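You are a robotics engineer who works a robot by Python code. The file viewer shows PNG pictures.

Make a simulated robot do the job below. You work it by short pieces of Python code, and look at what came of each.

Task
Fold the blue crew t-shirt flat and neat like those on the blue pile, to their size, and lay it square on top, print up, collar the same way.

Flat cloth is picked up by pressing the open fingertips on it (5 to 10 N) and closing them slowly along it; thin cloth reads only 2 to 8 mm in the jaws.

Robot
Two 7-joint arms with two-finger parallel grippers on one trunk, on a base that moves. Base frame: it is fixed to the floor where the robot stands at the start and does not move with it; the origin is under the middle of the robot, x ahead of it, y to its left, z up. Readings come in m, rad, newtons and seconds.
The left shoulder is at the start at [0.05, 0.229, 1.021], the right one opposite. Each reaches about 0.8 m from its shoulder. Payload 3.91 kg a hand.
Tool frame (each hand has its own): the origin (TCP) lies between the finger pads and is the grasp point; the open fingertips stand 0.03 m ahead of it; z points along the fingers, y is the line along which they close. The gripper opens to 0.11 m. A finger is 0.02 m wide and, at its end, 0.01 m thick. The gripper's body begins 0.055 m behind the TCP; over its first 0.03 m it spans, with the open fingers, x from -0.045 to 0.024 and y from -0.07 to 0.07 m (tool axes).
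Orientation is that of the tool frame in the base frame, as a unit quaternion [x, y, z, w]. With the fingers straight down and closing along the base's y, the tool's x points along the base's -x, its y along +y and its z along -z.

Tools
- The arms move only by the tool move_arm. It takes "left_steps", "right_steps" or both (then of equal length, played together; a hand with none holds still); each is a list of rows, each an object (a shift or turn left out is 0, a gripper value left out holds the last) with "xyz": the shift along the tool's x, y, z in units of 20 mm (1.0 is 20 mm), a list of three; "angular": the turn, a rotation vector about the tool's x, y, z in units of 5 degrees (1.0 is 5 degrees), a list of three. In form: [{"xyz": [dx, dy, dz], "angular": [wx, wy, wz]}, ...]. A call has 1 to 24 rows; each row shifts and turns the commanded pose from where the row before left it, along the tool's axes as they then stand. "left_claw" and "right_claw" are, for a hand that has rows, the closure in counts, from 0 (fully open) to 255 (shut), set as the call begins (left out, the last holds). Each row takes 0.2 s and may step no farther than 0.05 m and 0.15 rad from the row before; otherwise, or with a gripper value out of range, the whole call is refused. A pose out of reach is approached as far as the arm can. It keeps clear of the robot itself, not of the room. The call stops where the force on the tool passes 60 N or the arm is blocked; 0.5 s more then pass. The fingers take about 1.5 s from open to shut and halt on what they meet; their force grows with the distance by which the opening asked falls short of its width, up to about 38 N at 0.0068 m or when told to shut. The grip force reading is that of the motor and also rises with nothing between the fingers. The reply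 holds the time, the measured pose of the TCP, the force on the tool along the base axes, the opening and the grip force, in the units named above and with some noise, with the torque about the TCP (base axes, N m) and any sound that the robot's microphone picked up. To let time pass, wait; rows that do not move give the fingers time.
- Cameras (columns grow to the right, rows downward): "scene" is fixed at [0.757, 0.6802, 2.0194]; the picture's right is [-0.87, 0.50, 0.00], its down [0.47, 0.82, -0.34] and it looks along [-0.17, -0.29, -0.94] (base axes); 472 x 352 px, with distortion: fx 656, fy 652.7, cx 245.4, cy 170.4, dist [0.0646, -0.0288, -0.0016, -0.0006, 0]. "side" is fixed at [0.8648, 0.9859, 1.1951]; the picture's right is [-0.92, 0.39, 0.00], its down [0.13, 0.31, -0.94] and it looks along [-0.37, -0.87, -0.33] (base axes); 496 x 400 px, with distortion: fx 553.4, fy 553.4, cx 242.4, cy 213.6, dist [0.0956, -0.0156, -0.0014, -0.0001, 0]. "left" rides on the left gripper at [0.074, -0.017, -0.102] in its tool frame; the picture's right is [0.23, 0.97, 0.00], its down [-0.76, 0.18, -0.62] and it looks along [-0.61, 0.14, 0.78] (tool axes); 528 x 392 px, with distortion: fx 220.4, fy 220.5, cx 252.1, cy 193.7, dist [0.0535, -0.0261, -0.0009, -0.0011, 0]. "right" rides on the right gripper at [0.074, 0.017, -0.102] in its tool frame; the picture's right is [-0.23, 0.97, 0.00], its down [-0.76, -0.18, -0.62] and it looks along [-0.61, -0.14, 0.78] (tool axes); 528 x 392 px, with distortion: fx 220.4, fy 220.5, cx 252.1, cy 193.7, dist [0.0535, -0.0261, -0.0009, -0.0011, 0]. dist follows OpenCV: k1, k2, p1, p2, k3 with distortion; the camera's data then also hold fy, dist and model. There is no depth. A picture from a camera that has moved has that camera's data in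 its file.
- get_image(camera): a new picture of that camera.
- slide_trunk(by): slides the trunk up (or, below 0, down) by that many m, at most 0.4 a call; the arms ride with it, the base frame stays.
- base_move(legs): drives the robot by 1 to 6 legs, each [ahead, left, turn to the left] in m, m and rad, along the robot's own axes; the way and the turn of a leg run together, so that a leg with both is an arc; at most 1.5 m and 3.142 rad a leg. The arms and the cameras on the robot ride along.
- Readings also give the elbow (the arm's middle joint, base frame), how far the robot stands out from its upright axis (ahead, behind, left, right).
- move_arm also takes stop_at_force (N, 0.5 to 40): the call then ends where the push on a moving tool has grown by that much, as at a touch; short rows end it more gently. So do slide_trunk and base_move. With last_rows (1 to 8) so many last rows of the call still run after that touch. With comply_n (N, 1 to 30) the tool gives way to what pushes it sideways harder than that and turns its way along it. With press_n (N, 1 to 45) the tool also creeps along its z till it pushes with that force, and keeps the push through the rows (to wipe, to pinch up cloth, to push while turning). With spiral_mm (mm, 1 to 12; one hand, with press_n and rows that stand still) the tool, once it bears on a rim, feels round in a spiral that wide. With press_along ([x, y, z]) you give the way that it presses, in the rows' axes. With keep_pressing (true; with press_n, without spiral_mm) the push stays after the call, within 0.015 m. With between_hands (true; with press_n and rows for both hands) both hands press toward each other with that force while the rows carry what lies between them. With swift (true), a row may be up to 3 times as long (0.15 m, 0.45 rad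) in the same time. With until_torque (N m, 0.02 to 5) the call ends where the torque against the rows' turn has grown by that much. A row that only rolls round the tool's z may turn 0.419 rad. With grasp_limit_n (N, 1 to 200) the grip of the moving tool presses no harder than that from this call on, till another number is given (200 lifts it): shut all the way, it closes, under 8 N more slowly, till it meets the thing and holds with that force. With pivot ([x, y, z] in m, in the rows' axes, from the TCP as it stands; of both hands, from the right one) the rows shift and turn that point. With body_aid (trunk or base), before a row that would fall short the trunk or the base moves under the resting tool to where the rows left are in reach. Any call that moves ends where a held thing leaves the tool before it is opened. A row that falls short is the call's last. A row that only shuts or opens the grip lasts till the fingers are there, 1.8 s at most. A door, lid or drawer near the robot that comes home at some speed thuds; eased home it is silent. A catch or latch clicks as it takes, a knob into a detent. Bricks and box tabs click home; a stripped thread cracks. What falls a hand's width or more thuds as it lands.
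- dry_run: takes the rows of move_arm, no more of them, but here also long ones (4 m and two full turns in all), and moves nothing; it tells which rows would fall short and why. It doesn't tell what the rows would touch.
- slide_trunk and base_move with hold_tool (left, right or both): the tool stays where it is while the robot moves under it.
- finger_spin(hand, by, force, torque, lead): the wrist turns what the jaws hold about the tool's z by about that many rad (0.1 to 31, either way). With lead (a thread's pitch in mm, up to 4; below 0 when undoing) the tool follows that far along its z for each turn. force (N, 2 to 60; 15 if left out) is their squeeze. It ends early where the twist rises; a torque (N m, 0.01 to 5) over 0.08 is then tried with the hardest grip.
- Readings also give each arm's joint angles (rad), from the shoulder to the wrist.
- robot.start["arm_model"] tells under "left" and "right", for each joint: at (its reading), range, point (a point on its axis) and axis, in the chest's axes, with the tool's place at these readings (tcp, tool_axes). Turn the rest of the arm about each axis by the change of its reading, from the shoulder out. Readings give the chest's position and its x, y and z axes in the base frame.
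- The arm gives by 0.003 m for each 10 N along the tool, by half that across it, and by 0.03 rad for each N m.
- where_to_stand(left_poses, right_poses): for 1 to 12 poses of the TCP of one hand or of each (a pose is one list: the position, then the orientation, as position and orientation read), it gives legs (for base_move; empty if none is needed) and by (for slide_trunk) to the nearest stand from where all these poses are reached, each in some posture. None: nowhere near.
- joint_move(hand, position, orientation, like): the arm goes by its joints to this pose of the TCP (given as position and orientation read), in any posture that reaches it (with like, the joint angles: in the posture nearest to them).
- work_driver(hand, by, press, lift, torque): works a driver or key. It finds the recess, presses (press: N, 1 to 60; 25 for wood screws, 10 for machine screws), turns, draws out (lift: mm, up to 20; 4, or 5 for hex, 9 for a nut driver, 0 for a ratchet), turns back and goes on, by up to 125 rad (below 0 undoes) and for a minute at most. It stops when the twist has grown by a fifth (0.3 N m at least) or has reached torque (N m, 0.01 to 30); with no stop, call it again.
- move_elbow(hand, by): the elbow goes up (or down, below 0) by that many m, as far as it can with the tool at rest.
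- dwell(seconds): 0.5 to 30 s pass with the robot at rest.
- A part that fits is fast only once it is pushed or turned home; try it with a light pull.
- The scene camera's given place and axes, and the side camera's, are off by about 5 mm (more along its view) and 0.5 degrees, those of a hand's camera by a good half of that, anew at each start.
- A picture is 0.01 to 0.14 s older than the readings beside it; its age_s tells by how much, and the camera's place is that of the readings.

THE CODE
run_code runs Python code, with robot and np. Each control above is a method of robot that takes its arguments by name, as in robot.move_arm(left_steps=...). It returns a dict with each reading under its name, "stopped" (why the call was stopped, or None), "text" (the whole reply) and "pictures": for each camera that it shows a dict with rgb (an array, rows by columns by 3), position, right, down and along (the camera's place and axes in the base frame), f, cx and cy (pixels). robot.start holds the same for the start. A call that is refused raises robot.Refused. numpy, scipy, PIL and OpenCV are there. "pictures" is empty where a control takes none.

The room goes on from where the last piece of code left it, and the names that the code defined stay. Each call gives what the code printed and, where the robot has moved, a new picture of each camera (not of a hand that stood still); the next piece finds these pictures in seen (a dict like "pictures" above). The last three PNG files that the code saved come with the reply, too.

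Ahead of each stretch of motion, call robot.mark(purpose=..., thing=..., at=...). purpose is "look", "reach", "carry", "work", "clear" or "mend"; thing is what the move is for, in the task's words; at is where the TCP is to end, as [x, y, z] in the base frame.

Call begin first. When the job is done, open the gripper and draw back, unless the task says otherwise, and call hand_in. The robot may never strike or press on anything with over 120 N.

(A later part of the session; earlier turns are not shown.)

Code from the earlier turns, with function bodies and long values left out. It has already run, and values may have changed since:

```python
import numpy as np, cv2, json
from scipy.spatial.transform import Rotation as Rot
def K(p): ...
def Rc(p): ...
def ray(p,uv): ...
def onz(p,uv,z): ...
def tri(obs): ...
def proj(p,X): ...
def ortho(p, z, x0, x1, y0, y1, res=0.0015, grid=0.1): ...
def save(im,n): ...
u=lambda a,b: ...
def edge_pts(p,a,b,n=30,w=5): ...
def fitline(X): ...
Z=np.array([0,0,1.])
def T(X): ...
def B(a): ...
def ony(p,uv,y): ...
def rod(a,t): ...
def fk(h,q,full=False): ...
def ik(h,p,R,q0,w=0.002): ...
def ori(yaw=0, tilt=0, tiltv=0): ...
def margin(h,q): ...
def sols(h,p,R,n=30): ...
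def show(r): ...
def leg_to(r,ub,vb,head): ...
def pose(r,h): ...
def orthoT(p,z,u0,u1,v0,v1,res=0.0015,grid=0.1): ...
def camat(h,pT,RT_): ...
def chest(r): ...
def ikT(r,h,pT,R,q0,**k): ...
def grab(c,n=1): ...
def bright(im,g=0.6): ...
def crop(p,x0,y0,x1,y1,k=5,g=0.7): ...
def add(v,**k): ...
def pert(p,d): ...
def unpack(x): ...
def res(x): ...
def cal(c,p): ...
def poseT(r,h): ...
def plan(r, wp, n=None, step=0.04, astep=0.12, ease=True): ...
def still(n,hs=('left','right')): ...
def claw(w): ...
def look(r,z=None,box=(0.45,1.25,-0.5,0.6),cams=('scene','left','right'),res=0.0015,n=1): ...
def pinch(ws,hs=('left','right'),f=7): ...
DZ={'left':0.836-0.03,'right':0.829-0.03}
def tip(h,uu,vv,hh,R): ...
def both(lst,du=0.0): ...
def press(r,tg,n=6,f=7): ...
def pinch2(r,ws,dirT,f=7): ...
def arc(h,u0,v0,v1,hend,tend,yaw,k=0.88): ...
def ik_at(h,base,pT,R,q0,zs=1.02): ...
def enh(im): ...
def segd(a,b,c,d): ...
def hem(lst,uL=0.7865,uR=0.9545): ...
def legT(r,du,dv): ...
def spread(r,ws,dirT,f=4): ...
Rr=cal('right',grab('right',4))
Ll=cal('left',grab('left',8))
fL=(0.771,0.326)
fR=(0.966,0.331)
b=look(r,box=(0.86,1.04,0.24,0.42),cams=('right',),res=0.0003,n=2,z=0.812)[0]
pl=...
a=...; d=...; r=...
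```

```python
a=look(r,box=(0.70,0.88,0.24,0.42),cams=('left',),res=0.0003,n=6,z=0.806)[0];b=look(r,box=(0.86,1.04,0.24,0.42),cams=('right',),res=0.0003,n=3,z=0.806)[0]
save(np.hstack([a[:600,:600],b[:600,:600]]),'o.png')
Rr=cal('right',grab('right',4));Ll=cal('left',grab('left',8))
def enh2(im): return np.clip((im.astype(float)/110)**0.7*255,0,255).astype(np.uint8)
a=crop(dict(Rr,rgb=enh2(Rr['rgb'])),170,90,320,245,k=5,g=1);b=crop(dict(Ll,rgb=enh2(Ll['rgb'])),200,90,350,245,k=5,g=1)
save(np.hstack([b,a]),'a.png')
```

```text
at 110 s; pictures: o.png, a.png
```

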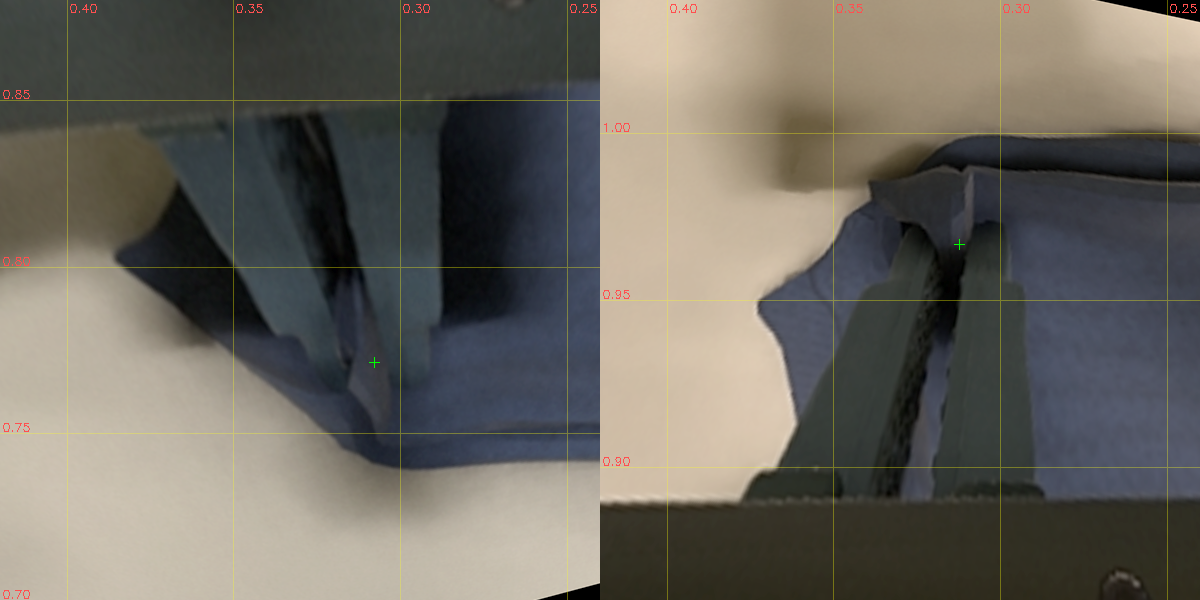

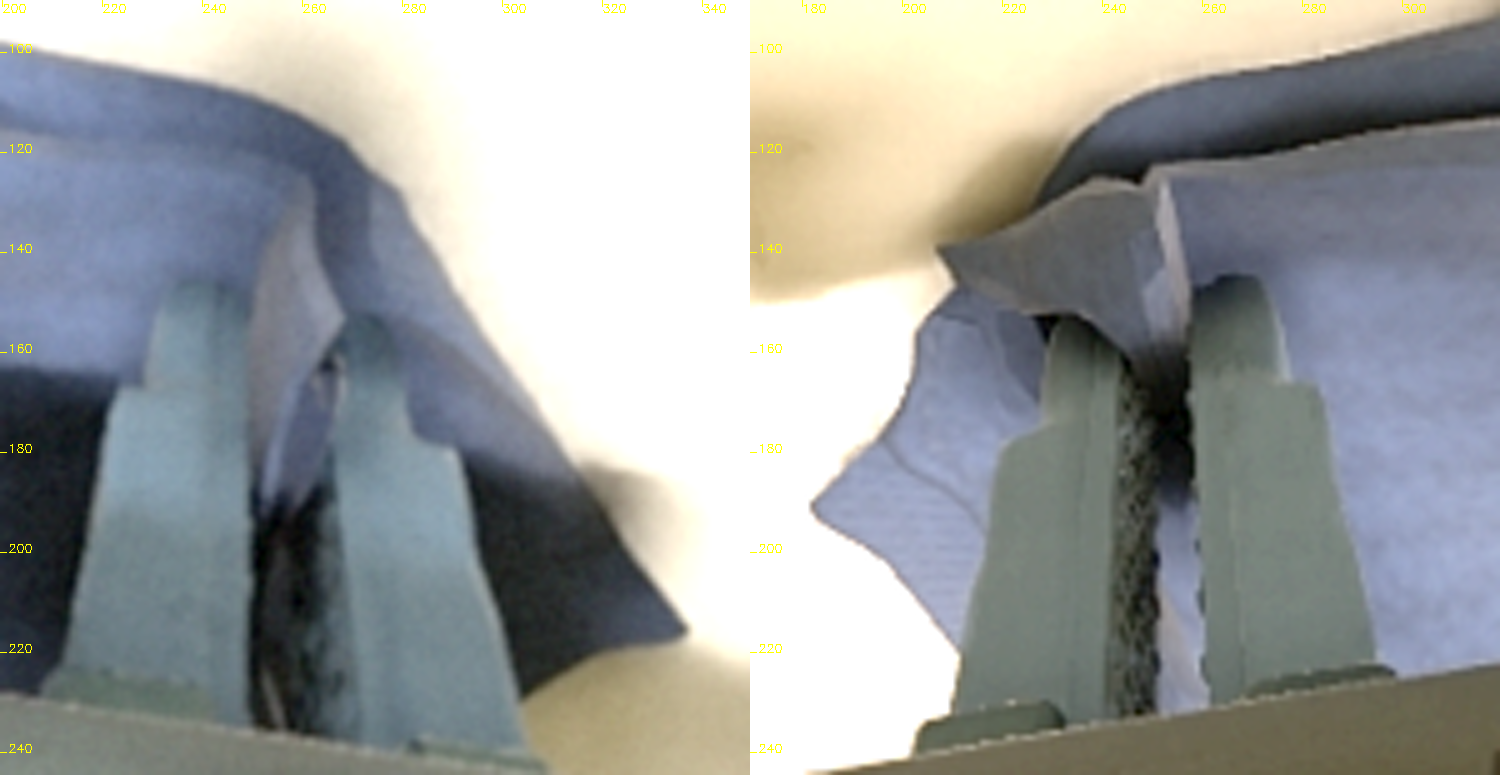

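```python
robot.mark(purpose='carry',thing='folded t-shirt',at=B([0.966,0.295,0.895]).tolist())
pl=plan(r,{'left':[tip('left',0.7715,0.303,0.03,ori(1.5,0,-2)),tip('left',0.7715,0.289,0.065,ori(1.5,0,0))],'right':[tip('right',0.9668,0.308,0.03,ori(-178.5,0,0)),tip('right',0.9668,0.294,0.065,ori(-178.5,0,0))]},n=5)
r=robot.move_arm(**pl,left_claw=255,right_claw=255);show(r)
Rr=cal('right',grab('right',4));Ll=cal('left',grab('left',8))
a=crop(dict(Rr,rgb=enh2(Rr['rgb'])),150,50,345,245,k=4,g=1);b=crop(dict(Ll,rgb=enh2(Ll['rgb'])),170,50,365,245,k=4,g=1)
save(np.hstack([b,a]),'a.png')
```

```text
stopped None t 112.1 base [0.2012, 0.4238, 0.541] chest T [0.3508 0.3139 1.0216]
left T [0.7714 0.2883 0.8974] F [ 0.3394  0.2912 -0.4   ] w 0.0072 g 10.3 q [1.674, -0.003, -1.482, 1.438, 1.667, -1.674, 1.33]
right T [0.9667 0.293  0.889 ] F [-0.1069  0.2619 -0.2   ] w 0.0072 g 31.4 q [1.717, 0.201, -1.676, 0.845, -1.414, 1.611, 0.756]
at 112 s; pictures: scene, right, left, side, a.png
```

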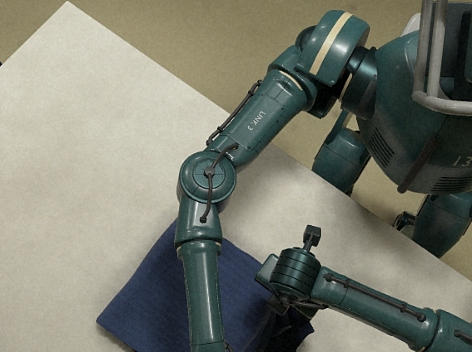

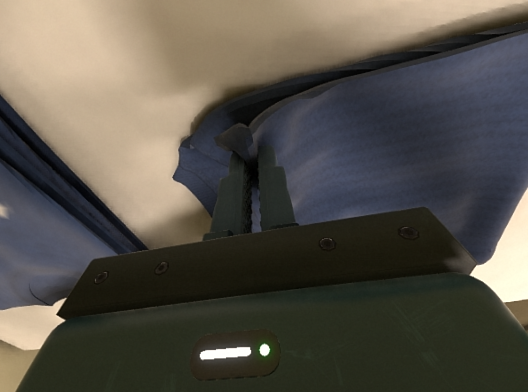

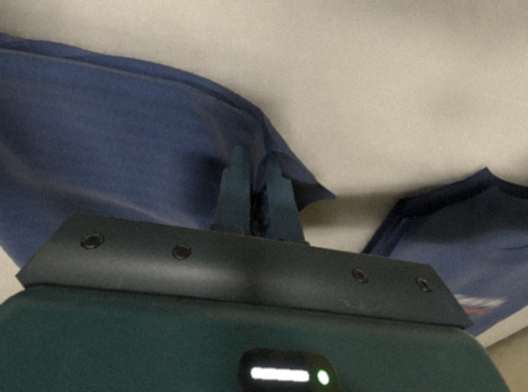

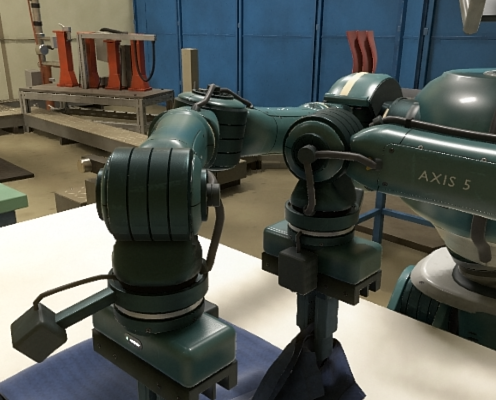

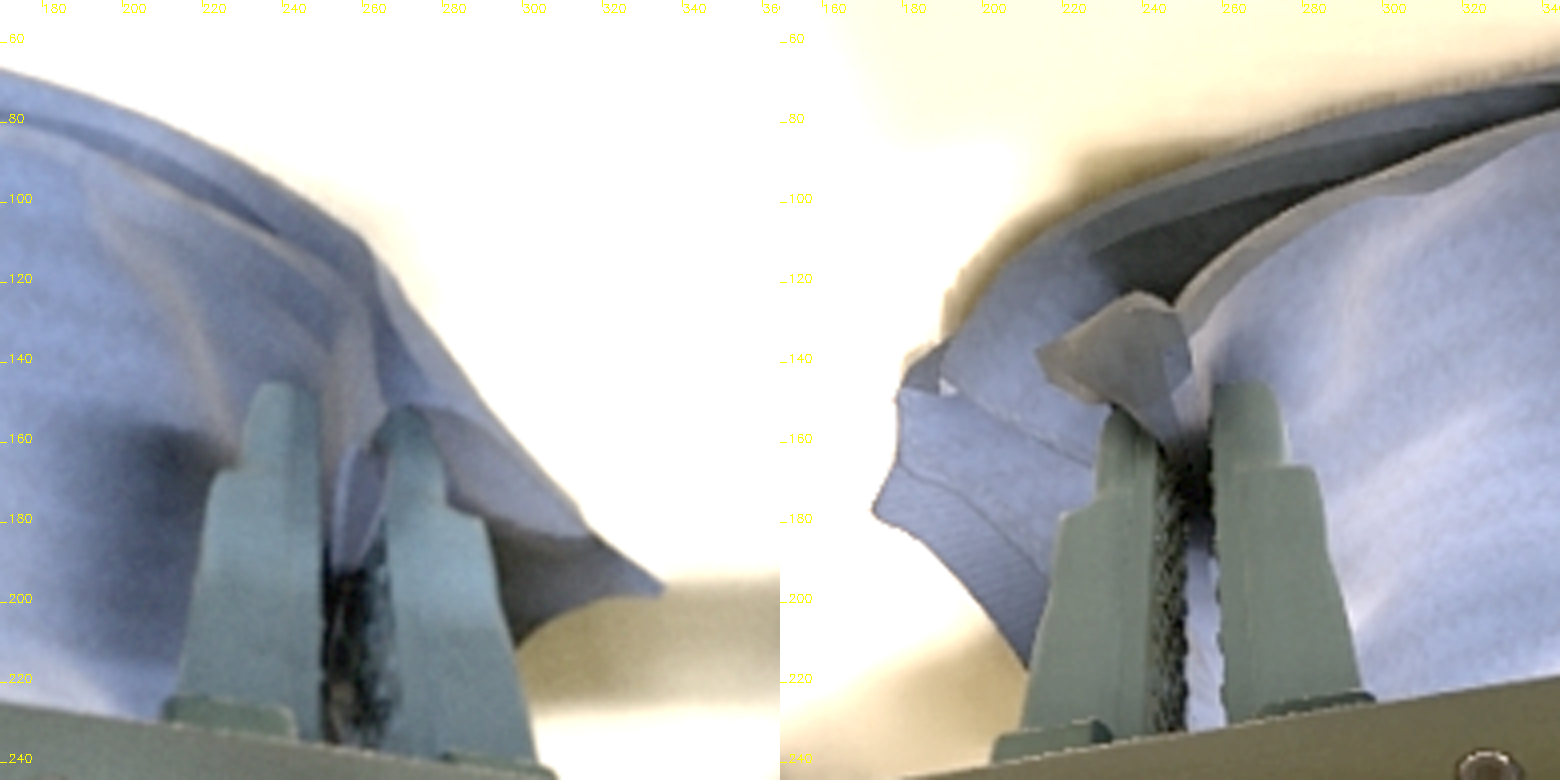

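```python
robot.mark(purpose='mend',thing='folded t-shirt',at=B([0.958,0.335,0.85]).tolist())
pl=plan(r,{'left':[tip('left',0.7715,0.301,0.035,ori(1.5,0,-1)),tip('left',0.7715,0.3075,0.011,ori(1.5,0,-2))],'right':[tip('right',0.9668,0.299,0.035,ori(-178.5,0,-1)),tip('right',0.9668,0.302,0.014,ori(-178.5,0,-3))]},n=4)
r=robot.move_arm(**pl)
pl=plan(r,{'right':[tip('right',0.965,0.32,0.02,ori(-178.5,0,-4)),tip('right',0.959,0.331,0.028,ori(-178.5,0,-5))]},n=4)
r=robot.move_arm(**pl,right_claw=claw(0.062));show(r)
b=look(r,box=(0.86,1.04,0.24,0.42),cams=('right',),res=0.0003,n=3,z=0.807)[0]
Rr=cal('right',grab('right',4));a=crop(dict(Rr,rgb=enh2(Rr['rgb'])),150,95,345,245,k=4,g=1)
save(np.hstack([a[:600],b[:600]]),'a.png')
```

```text
stopped None t 114.6 base [0.2012, 0.4238, 0.541] chest T [0.3507 0.3139 1.0219]
left T [0.7718 0.3088 0.8473] F [0.2325 0.5531 0.8   ] w 0.0072 g 10.0 q [1.592, 0.093, -1.546, 1.541, 1.599, -1.56, 1.33]
right T [0.9594 0.3333 0.8572] F [-0.1844  0.0775 -0.3   ] w 0.0616 g 0.1 q [1.669, 0.035, -1.719, 0.705, -1.454, 1.614, 0.78]
at 115 s; pictures: scene, right, left, side, a.png
```

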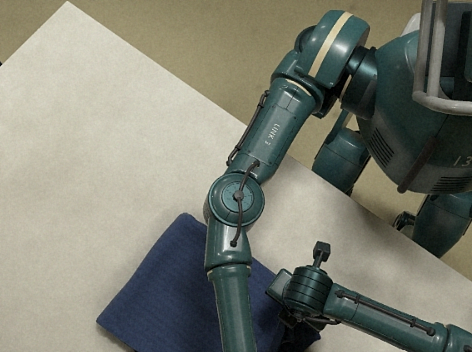

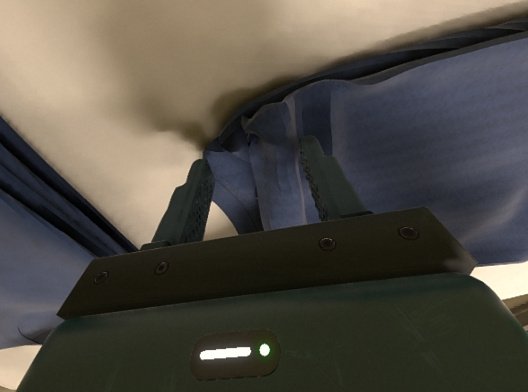

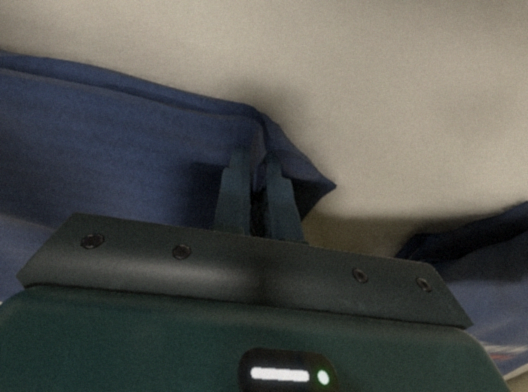

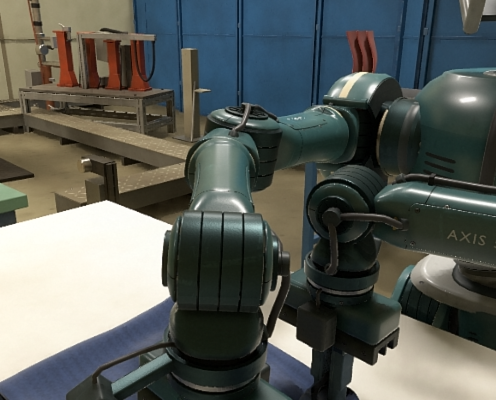

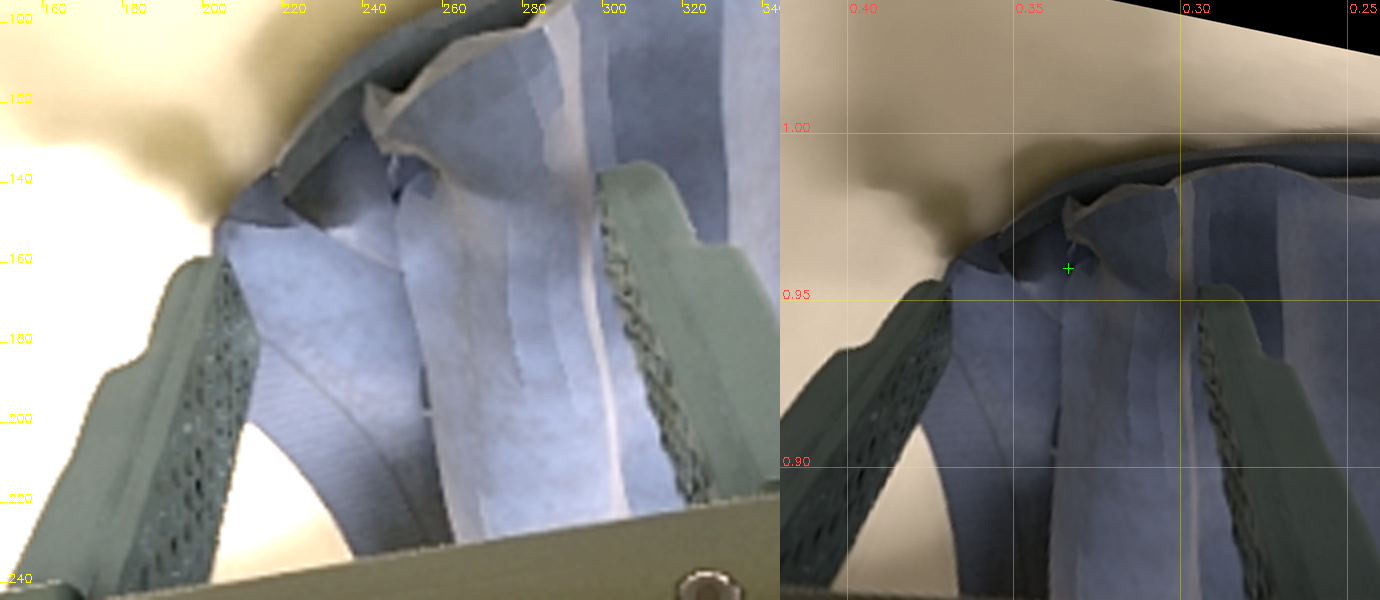

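```python
a=look(r,box=(0.70,1.04,0.2,0.44),cams=('left','right'),res=0.0005,n=6,z=0.807)
save(np.hstack([bright(x,0.8) for x in a]),'o.png')
save(look(r,box=(0.6,1.1,-0.2,0.5),cams=('scene',),res=0.001,n=2,z=0.815)[0],'o2.png')
```

```text
at 115 s; pictures: o.png, o2.png
```

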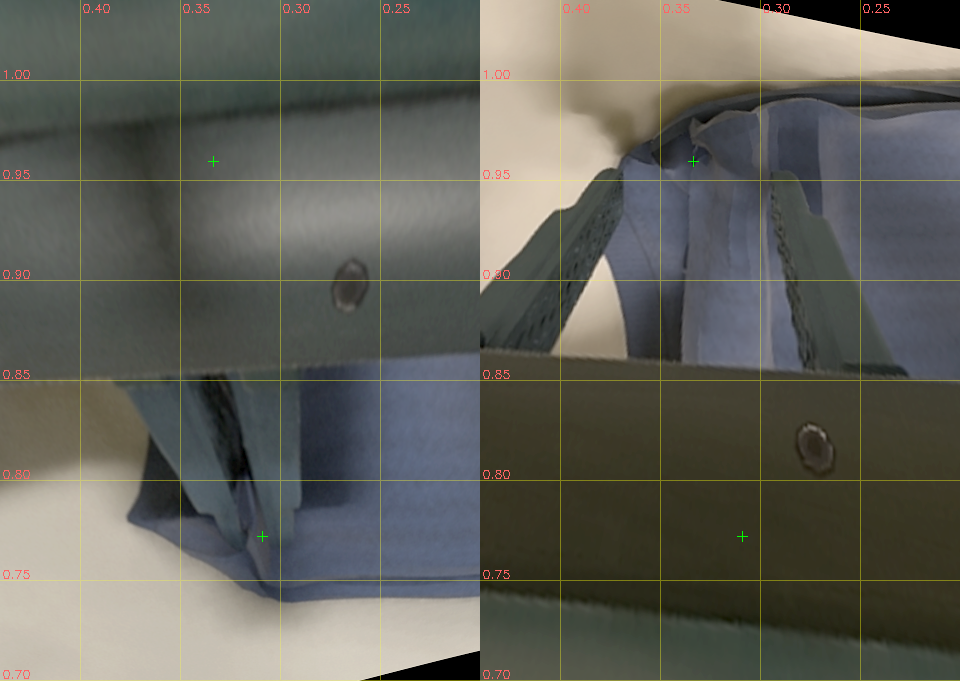

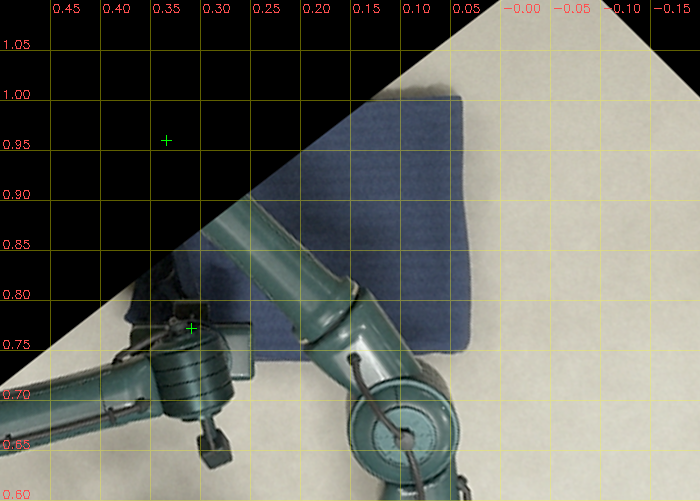

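```python
robot.mark(purpose='mend',thing='folded t-shirt',at=B([0.958,0.30,0.835]).tolist())
pl=plan(r,{'right':[tip('right',0.946,0.321,0.013,ori(-178.5,0,-9))]},n=3)
pl['right_steps']+=[{'xyz':[0,0,0]}]*6
r=robot.move_arm(**pl,right_claw=claw(0.068),press_n=5);show(r)
if r['right_ft_force'][2]>2.5:
    p,R=poseT(r,'right');t=p+0.03*R[:,2];h0=t[2]-DZ['right'];print(t,h0)
    pl=plan(r,{'right':[tip('right',t[0]+0.012,t[1],h0,ori(-178.5,0,-9)),tip('right',t[0]+0.012,t[1],h0-0.003,ori(-178.5,0,-4.5))]},n=4)
    pl['right_steps']+=[{'xyz':[0,0,0]}]*3
    r=robot.move_arm(**pl,press_n=8);show(r)
b=look(r,box=(0.86,1.04,0.24,0.42),cams=('right',),res=0.0003,n=3,z=0.807)[0]
Rr=cal('right',grab('right',4));a=crop(dict(Rr,rgb=enh2(Rr['rgb'])),150,95,345,245,k=4,g=1)
save(np.hstack([a[:600],b[:600]]),'a.png')
```

```text
stopped None t 116.6 base [0.2012, 0.4238, 0.541] chest T [0.3503 0.314  1.0219]
left T [0.7715 0.3089 0.8474] F [0.3634 0.6066 0.7   ] w 0.0072 g 11.4 q [1.59, 0.093, -1.546, 1.541, 1.597, -1.56, 1.33]
right T [0.946  0.3246 0.8347] F [-0.7669  0.7563  4.5   ] w 0.0688 g 0.1 q [1.649, 0.072, -1.759, 0.824, -1.487, 1.607, 0.855]
[0.946  0.32   0.8051] 0.006050945252540685
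stopped None t 118.2 base [0.2012, 0.4238, 0.541] chest T [0.3503 0.314  1.0219]
left T [0.7713 0.309  0.8476] F [0.8244 0.4128 0.8   ] w 0.0072 g 10.5 q [1.59, 0.093, -1.546, 1.541, 1.597, -1.56, 1.33]
right T [0.9577 0.323  0.8315] F [-2.1444  0.576   8.7   ] w 0.0688 g 0.0 q [1.632, 0.089, -1.731, 0.787, -1.473, 1.562, 0.803]
at 118 s; pictures: scene, right, side, a.png
```

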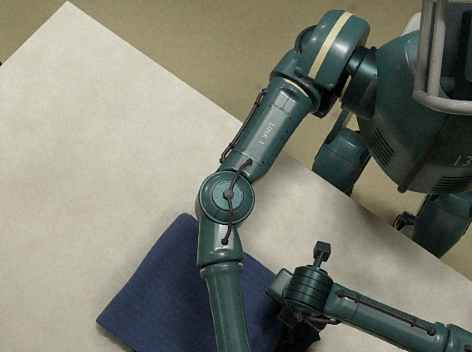

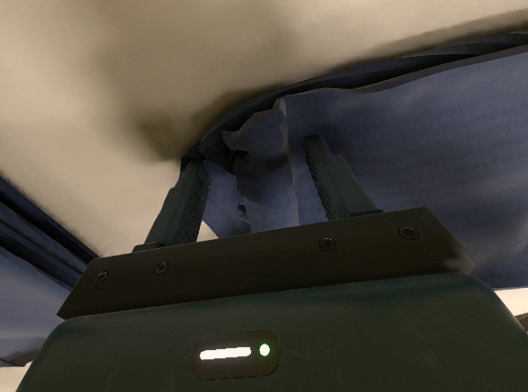

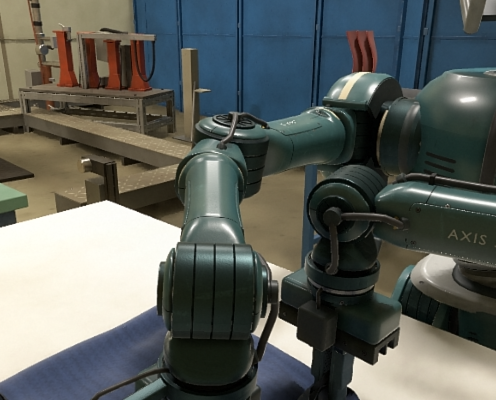

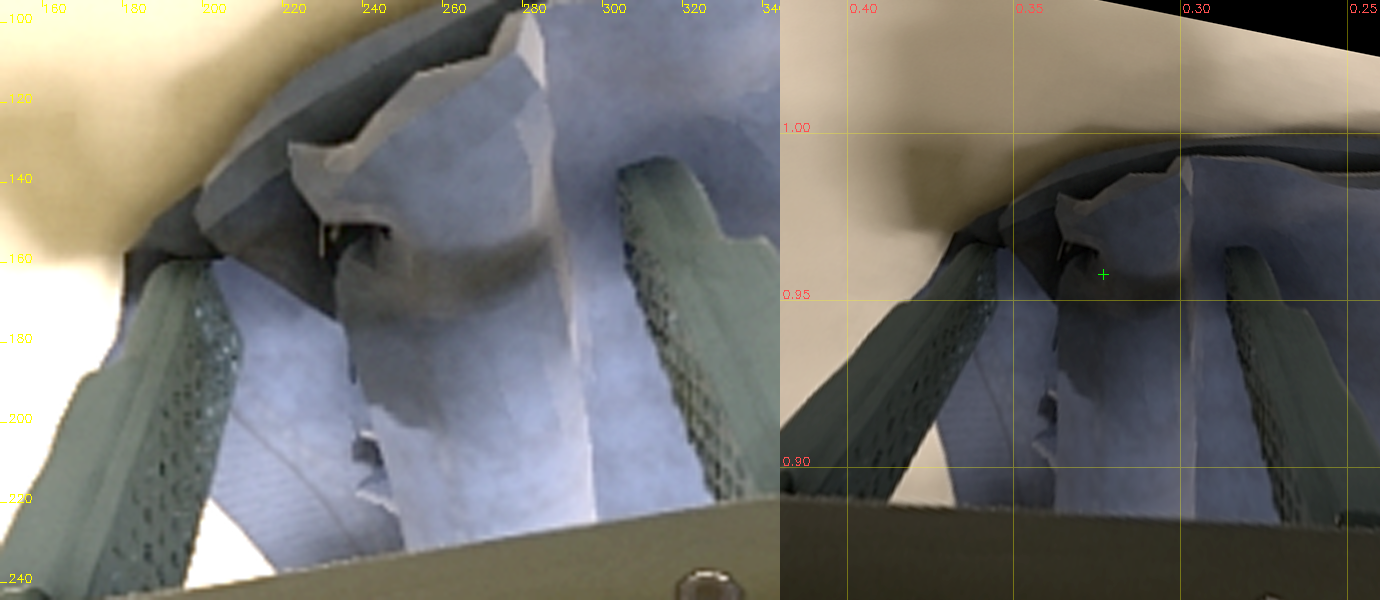

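```python
r=pinch2(r,[0.054,0.040,0.026],{'right':(0.026,-1,0)},f=8)
d=poseT(r,'right')[1].T@np.array([0,-1,0])*(r['right_grip_width']-0.012)/2/0.02
r=robot.move_arm(right_steps=[{'xyz':d.tolist()}]+[{'xyz':[0,0,0]}]*5,right_claw=255,press_n=8,grasp_limit_n=35);show(r)
b=look(r,box=(0.86,1.04,0.24,0.42),cams=('right',),res=0.0003,n=3,z=0.807)[0]
Rr=cal('right',grab('right',4));a=crop(dict(Rr,rgb=enh2(Rr['rgb'])),150,95,345,245,k=4,g=1)
save(np.hstack([a[:600],b[:600]]),'a.png')
```

```text
0.054 None 119.0 [(0.0521, 0.8, array([-0.9,  0.9,  7.3]), array([0.9583, 0.3149, 0.8313]))]
0.04 None 119.6 [(0.0395, 0.3, array([-1.1,  2.2,  7.3]), array([0.9583, 0.3093, 0.8313]))]
0.026 None 120.3 [(0.0251, 3.0, array([-0.1,  1.8,  7.4]), array([0.9583, 0.3018, 0.8322]))]
stopped None t 121.8 base [0.2012, 0.4238, 0.541] chest T [0.3503 0.314  1.0219]
left T [0.7714 0.3089 0.8477] F [0.7856 0.3206 0.9   ] w 0.0072 g 10.3 q [1.592, 0.093, -1.546, 1.541, 1.597, -1.56, 1.33]
right T [0.9587 0.2948 0.8336] F [-0.2137  0.5238  8.5   ] w 0.0091 g 37.9 q [1.644, 0.18, -1.737, 0.887, -1.482, 1.559, 0.812]
at 122 s; pictures: scene, right, side, a.png
```

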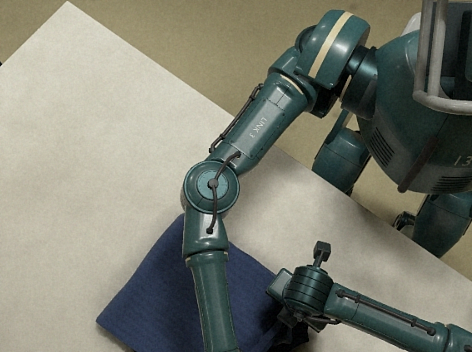

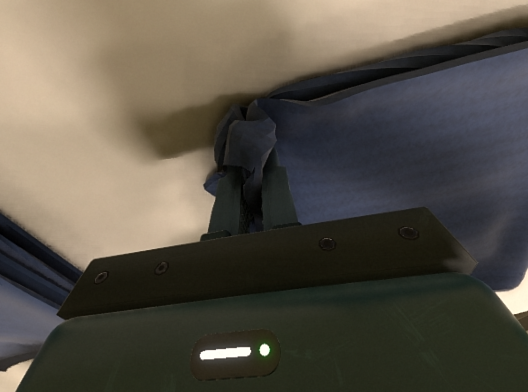

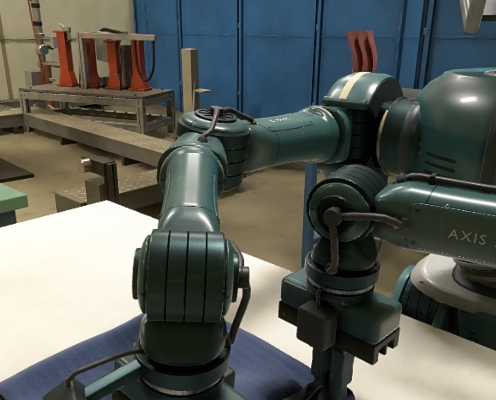

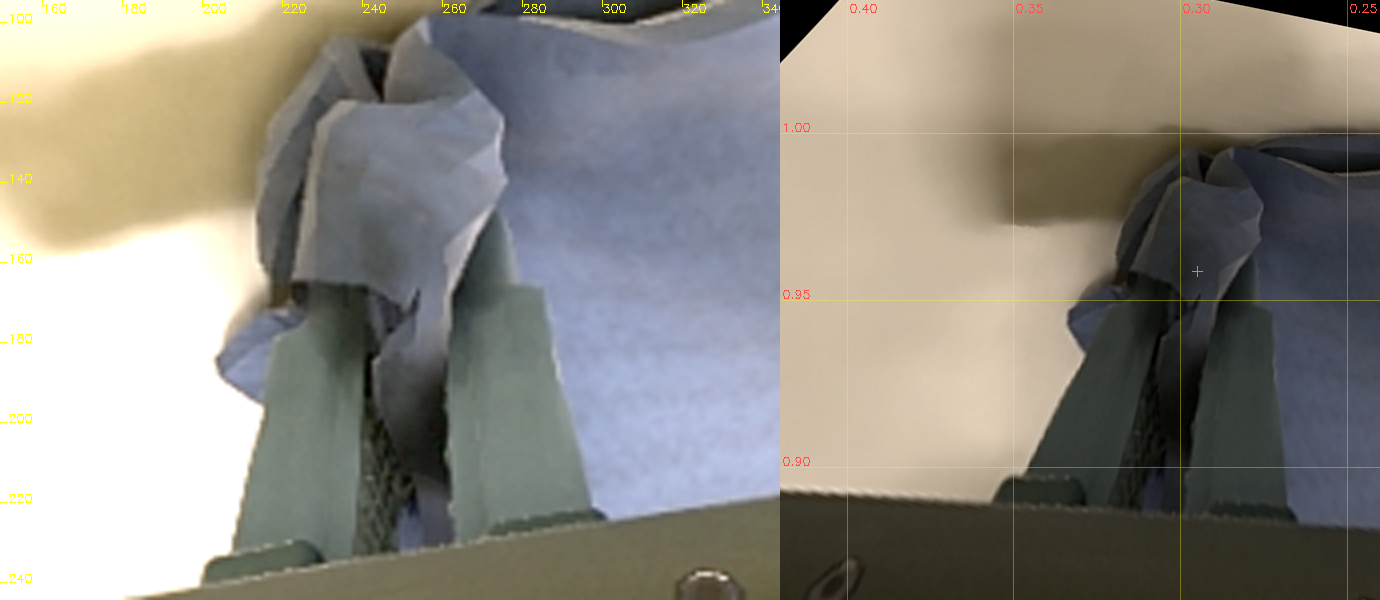

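```python
OFF={'left':(-0.0974,0.010,0),'right':(0.0900,-0.010,-180)}
def pk(lst):
    out={'left':[],'right':[]}
    for uu,vv,hh,psi,tl,be in lst:
        Rz=Rot.from_euler('z',psi,degrees=True).as_matrix();a_=Rz[:,0];n_=Rz[:,1];b=np.radians(be);l_=n_*np.cos(b)+Z*np.sin(b)
        for h,(oa,ol,y) in OFF.items():
            p=np.array([uu,vv,hh])+oa*a_+ol*l_
            out[h].append(tip(h,*p,Rz@ori(y,0,tl)))
    return out
W=[(0.869,0.288,0.06,1.5,0,30),(0.86,0.255,0.16,-5,6,75),(0.86,0.28,0.29,-40,25,90),(0.90,0.37,0.36,-82.5,45,90)]
pl=plan(r,pk(W),n=24);print(robot.dry_run(**pl)['text'])
pl=plan(r,pk(W[:2]),n=8)
for k in pl: pl[k]=[{'xyz':[0,0,0]}]*2+pl[k]
d=robot.dry_run(**pl)['text'];print(d)
if d.startswith('every'):
    robot.mark(purpose='carry',thing='folded t-shirt',at=B([0.95,0.25,0.98]).tolist())
    r=robot.move_arm(**pl,left_claw=255,right_claw=255,grasp_limit_n=35);show(r)
```

```text
every row is in reach
every row is in reach
stopped None t 124.3 base [0.2012, 0.4238, 0.541] chest T [0.3511 0.314  1.0215]
left T [0.7636 0.2624 1.0043] F [ 0.2084  0.2378 -0.7   ] w 0.0072 g 10.5 q [1.976, -0.166, -1.499, 1.187, 1.904, -1.819, 1.161]
right T [0.9498 0.2403 0.9754] F [-0.3687  0.155  -0.5   ] w 0.0087 g 38.3 q [1.841, 0.414, -1.587, 1.033, -1.332, 1.702, 0.873]
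at 124 s; pictures: scene, right, left, side
```

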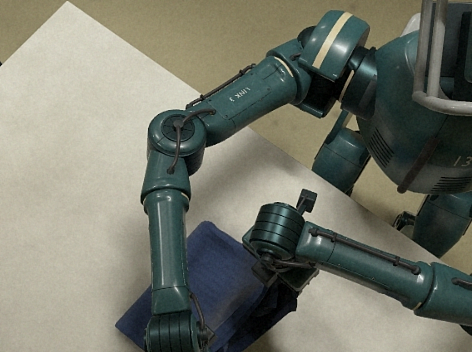

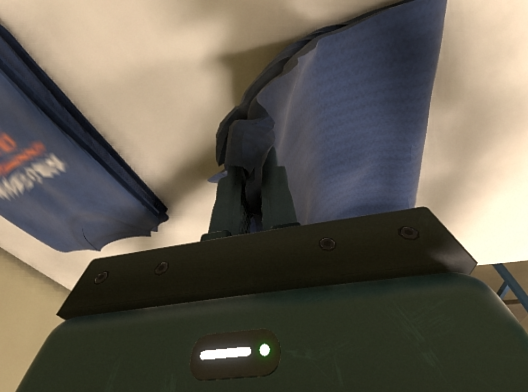

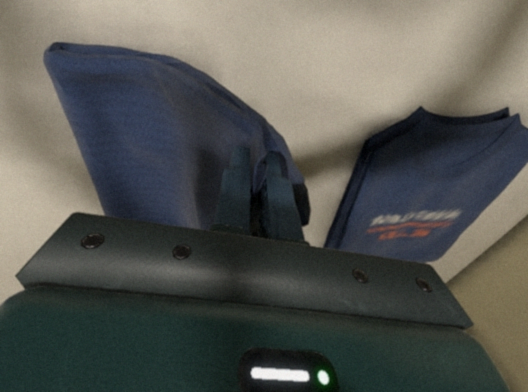

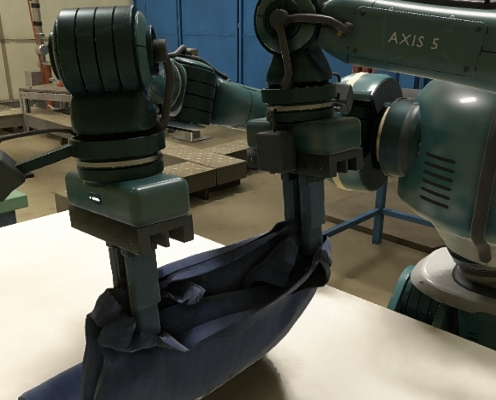

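```python
Sd=cal('side',grab('side',4));Ll=cal('left',grab('left',8));Rr=cal('right',grab('right',3))
save(crop(dict(Sd,rgb=enh2(Sd['rgb'])),60,190,350,400,k=5,g=1),'a.png')
a=crop(dict(Rr,rgb=enh2(Rr['rgb'])),150,50,345,245,k=4,g=1);b=crop(dict(Ll,rgb=enh2(Ll['rgb'])),170,50,365,245,k=4,g=1)
save(np.hstack([b,a]),'b.png')
PILEV=[('left',Ll),('right',Rr)]
save(np.hstack([bright(orthoT(p,0.838,0.68,1.18,0.40,0.85,res=0.0007,grid=0.05)) for _,p in PILEV]),'c.png')
```

```text
at 125 s; pictures: a.png, b.png, c.png
```

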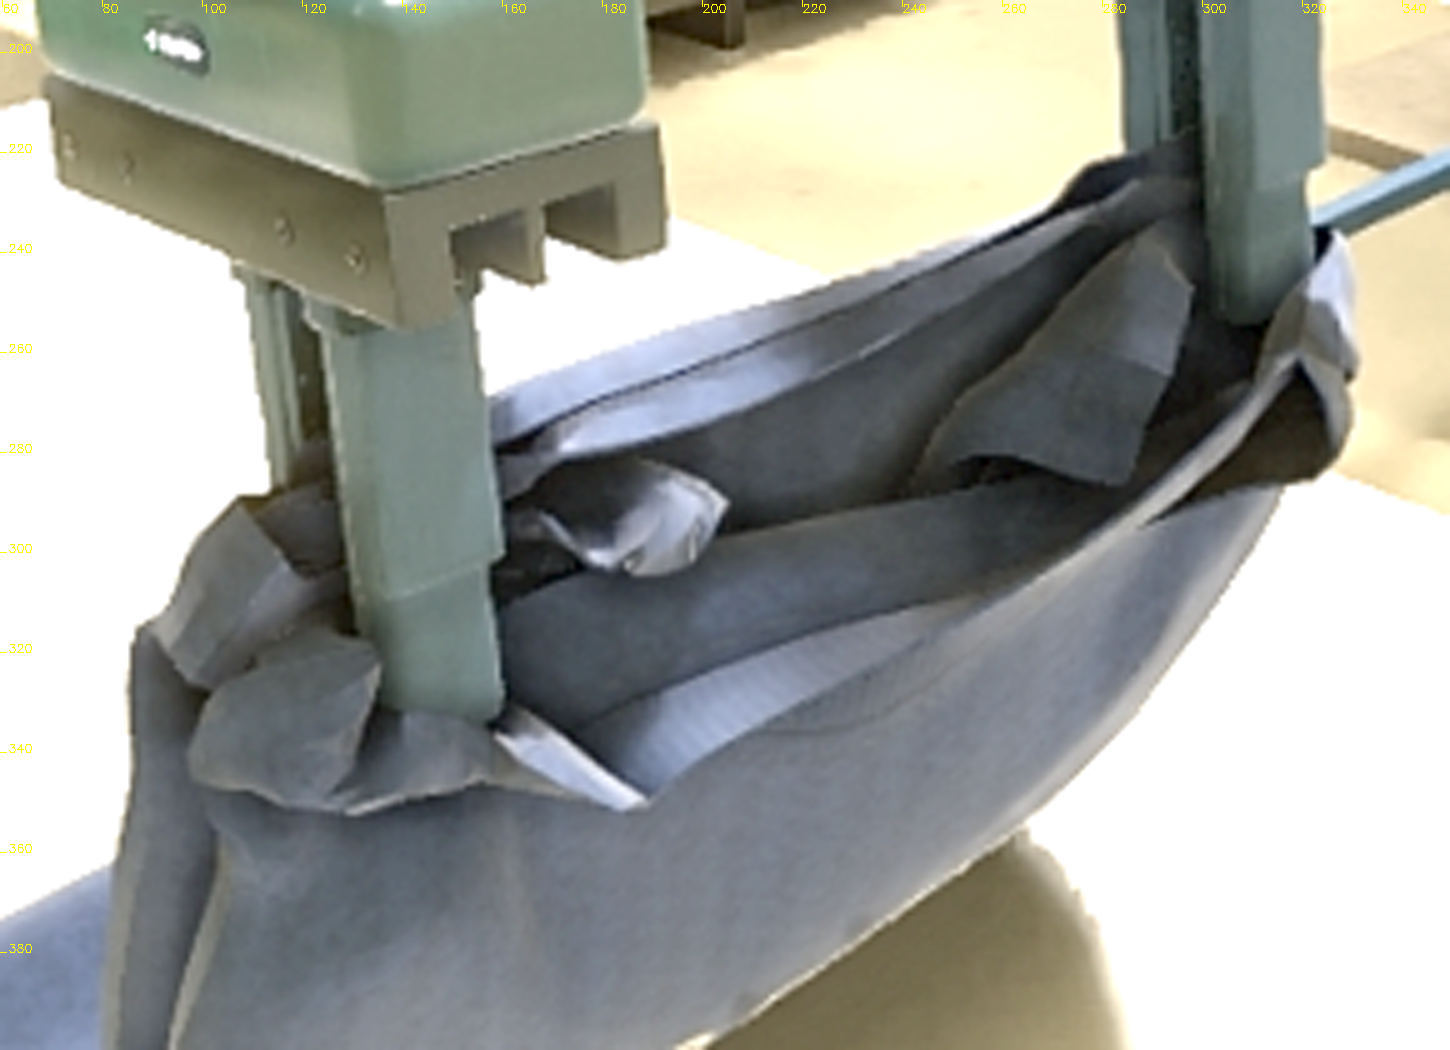

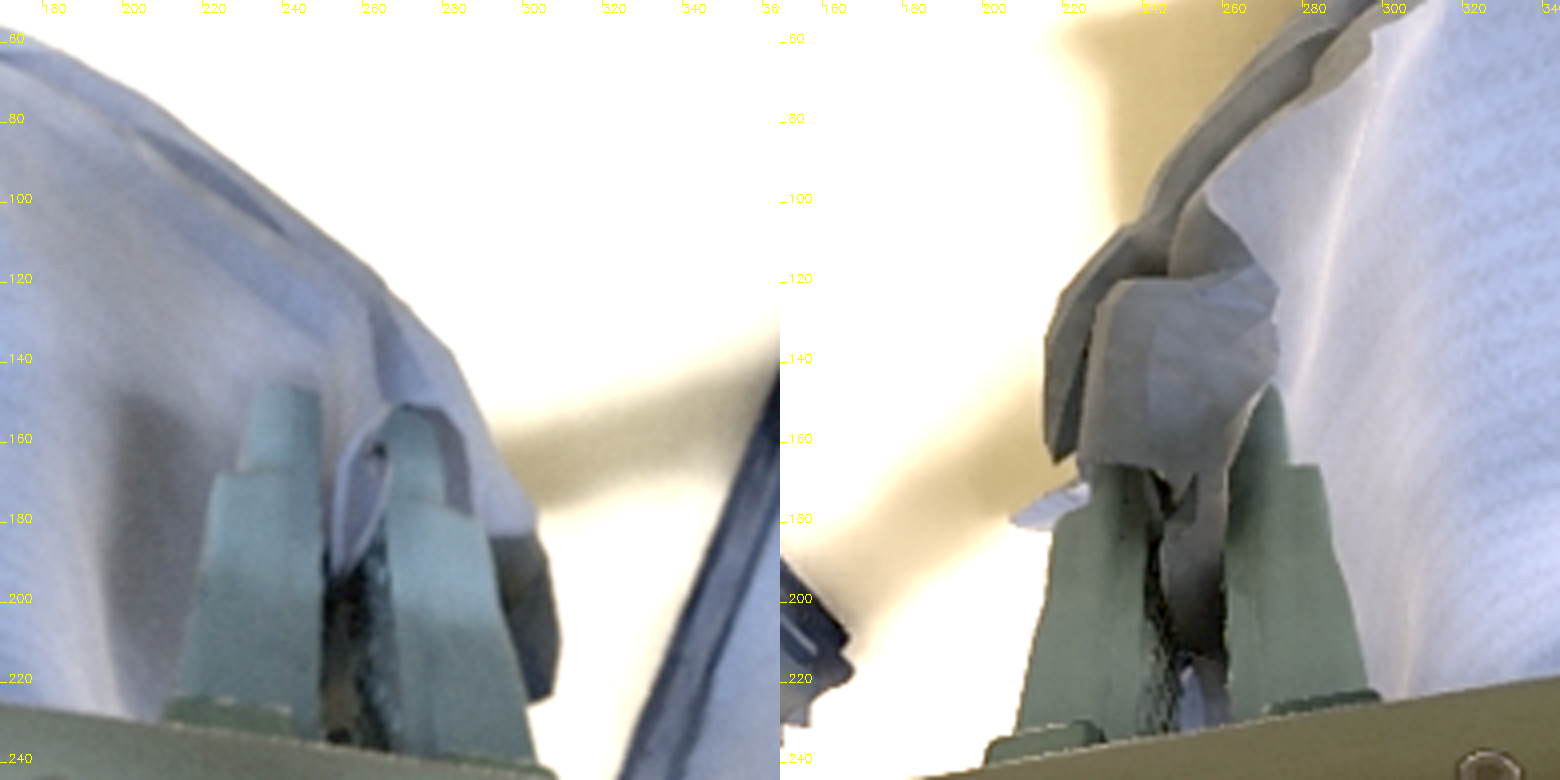

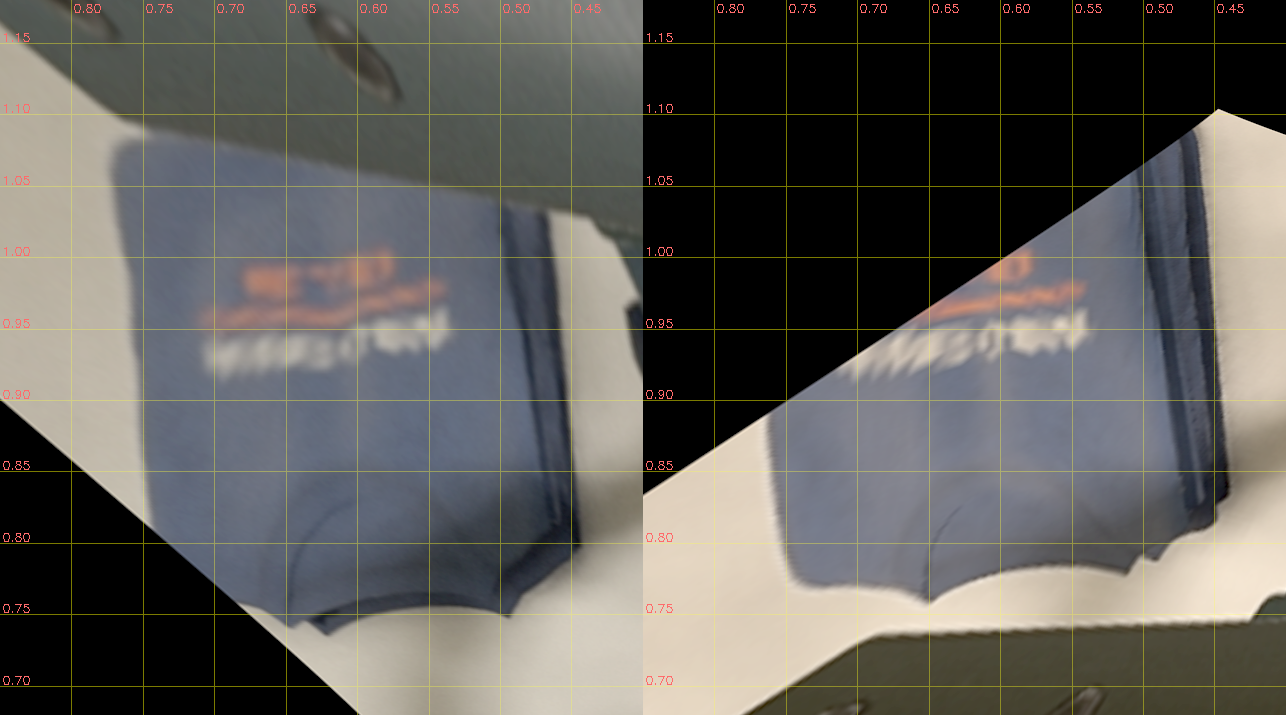

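```python
W=[(0.86,0.275,0.28,-35,22,90),(0.90,0.37,0.36,-82.5,45,90)]
pl=plan(r,pk(W),n=22)
d=robot.dry_run(**pl)['text'];print(d)
if d.startswith('every'):
    robot.mark(purpose='carry',thing='folded t-shirt',at=B([0.88,0.37,1.19]).tolist())
    r=robot.move_arm(**pl);show(r)
    S=cal('scene',grab('scene',3));Sd=cal('side',grab('side',3));Ll=cal('left',grab('left',6));Rr=cal('right',grab('right',3))
    save(crop(dict(Sd,rgb=enh2(Sd['rgb'])),0,0,300,400,k=3,g=1),'a.png')
```

```text
every row is in reach
stopped None t 129.9 base [0.2012, 0.4238, 0.541] chest T [0.3511 0.3141 1.0214]
left T [0.8668 0.4643 1.1967] F [ 0.1697  0.1456 -0.5   ] w 0.0068 g 8.1 q [2.367, 0.379, -1.672, 1.419, 1.599, -1.463, -0.538]
right T [0.8916 0.2778 1.1697] F [ 1.0569  0.9659 -1.2   ] w 0.0084 g 37.5 q [2.271, 0.508, -1.592, 1.56, -1.649, 1.513, 2.642]
at 130 s; pictures: scene, right, left, side, a.png
```

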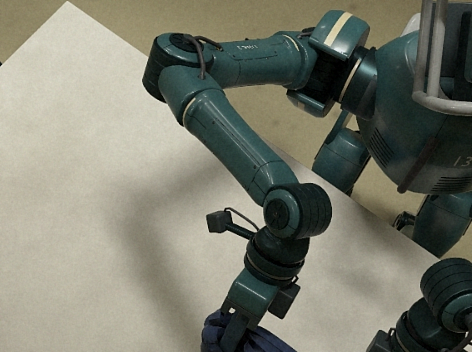

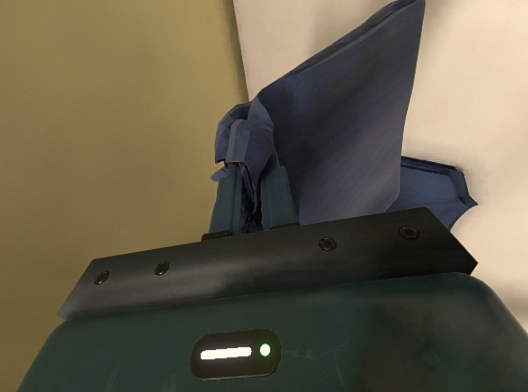

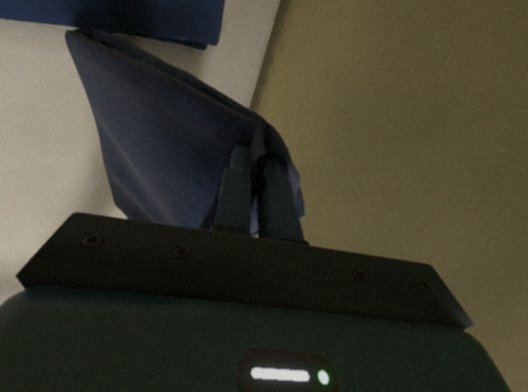

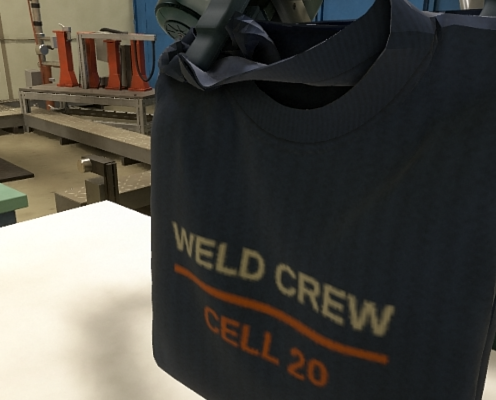

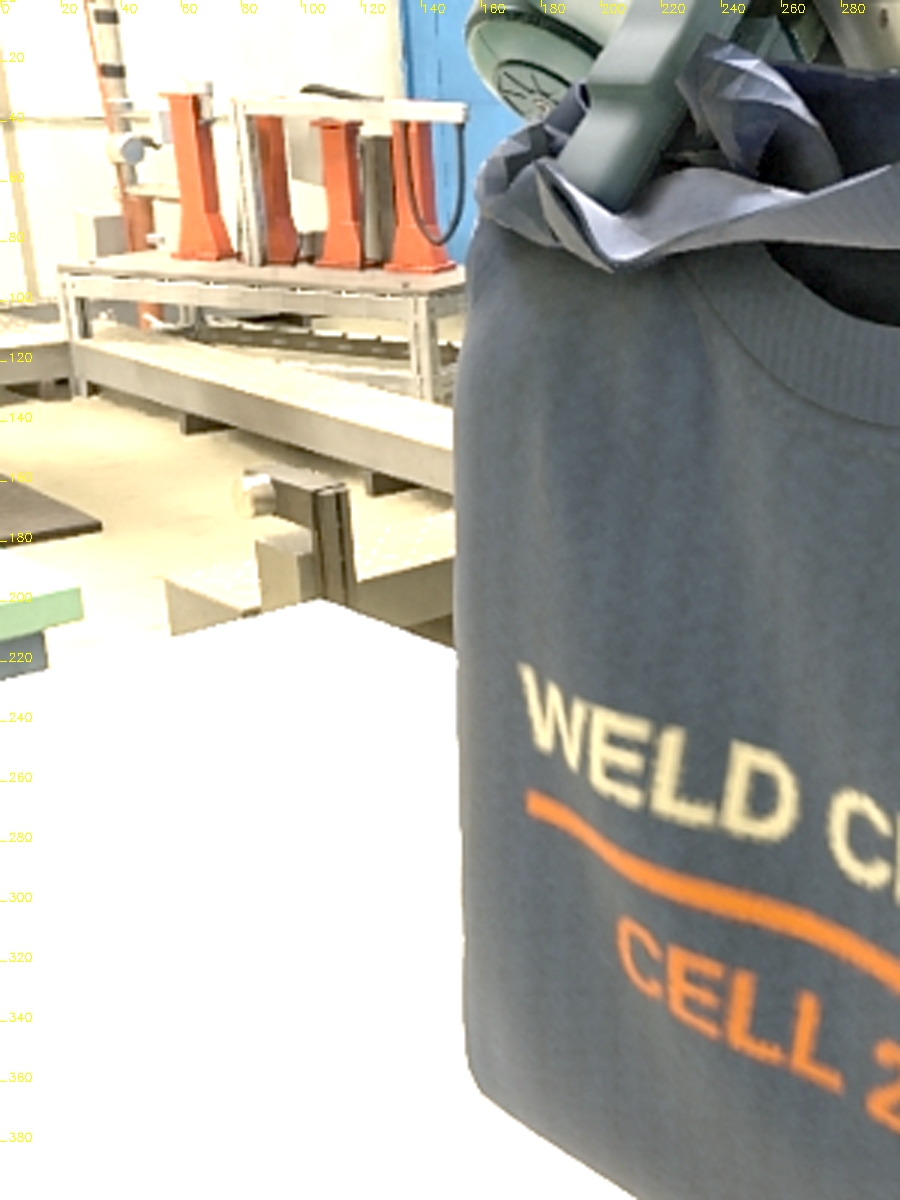

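```python
save(np.hstack([crop(dict(Ll,rgb=bright(Ll['rgb'],0.5)),40,0,240,230,k=4,g=1),crop(dict(Rr,rgb=bright(Rr['rgb'],0.7)),300,0,500,230,k=4,g=1)]),'a.png')
for n,o in[('botL',[(Ll,(66,32)),(Rr,(399,194))]),('botR',[(Ll,(113,203)),(Sd,(156,360))]),('botR',[(Ll,(113,203)),(Rr,(424,0))])]:
    X_,e=tri(o);print(n,T(X_),np.round(e,4))
for h in('left','right'):
    p,R=poseT(r,h);print(h,p+0.03*R[:,2])
save(bright(orthoT(Ll,0.838,0.68,1.18,0.40,0.85,res=0.0007,grid=0.05),0.5),'c.png')
```

```text
botL [0.8556 0.4766 0.9127] [0.0034 0.0034]
botR [0.9109 0.208  0.8875] [0.0001 0.0001]
botR [0.8984 0.2353 0.9187] [0.0008 0.0008]
left [0.888  0.4669 1.1756]
right [0.9127 0.2806 1.1485]
at 130 s; pictures: a.png, c.png
```

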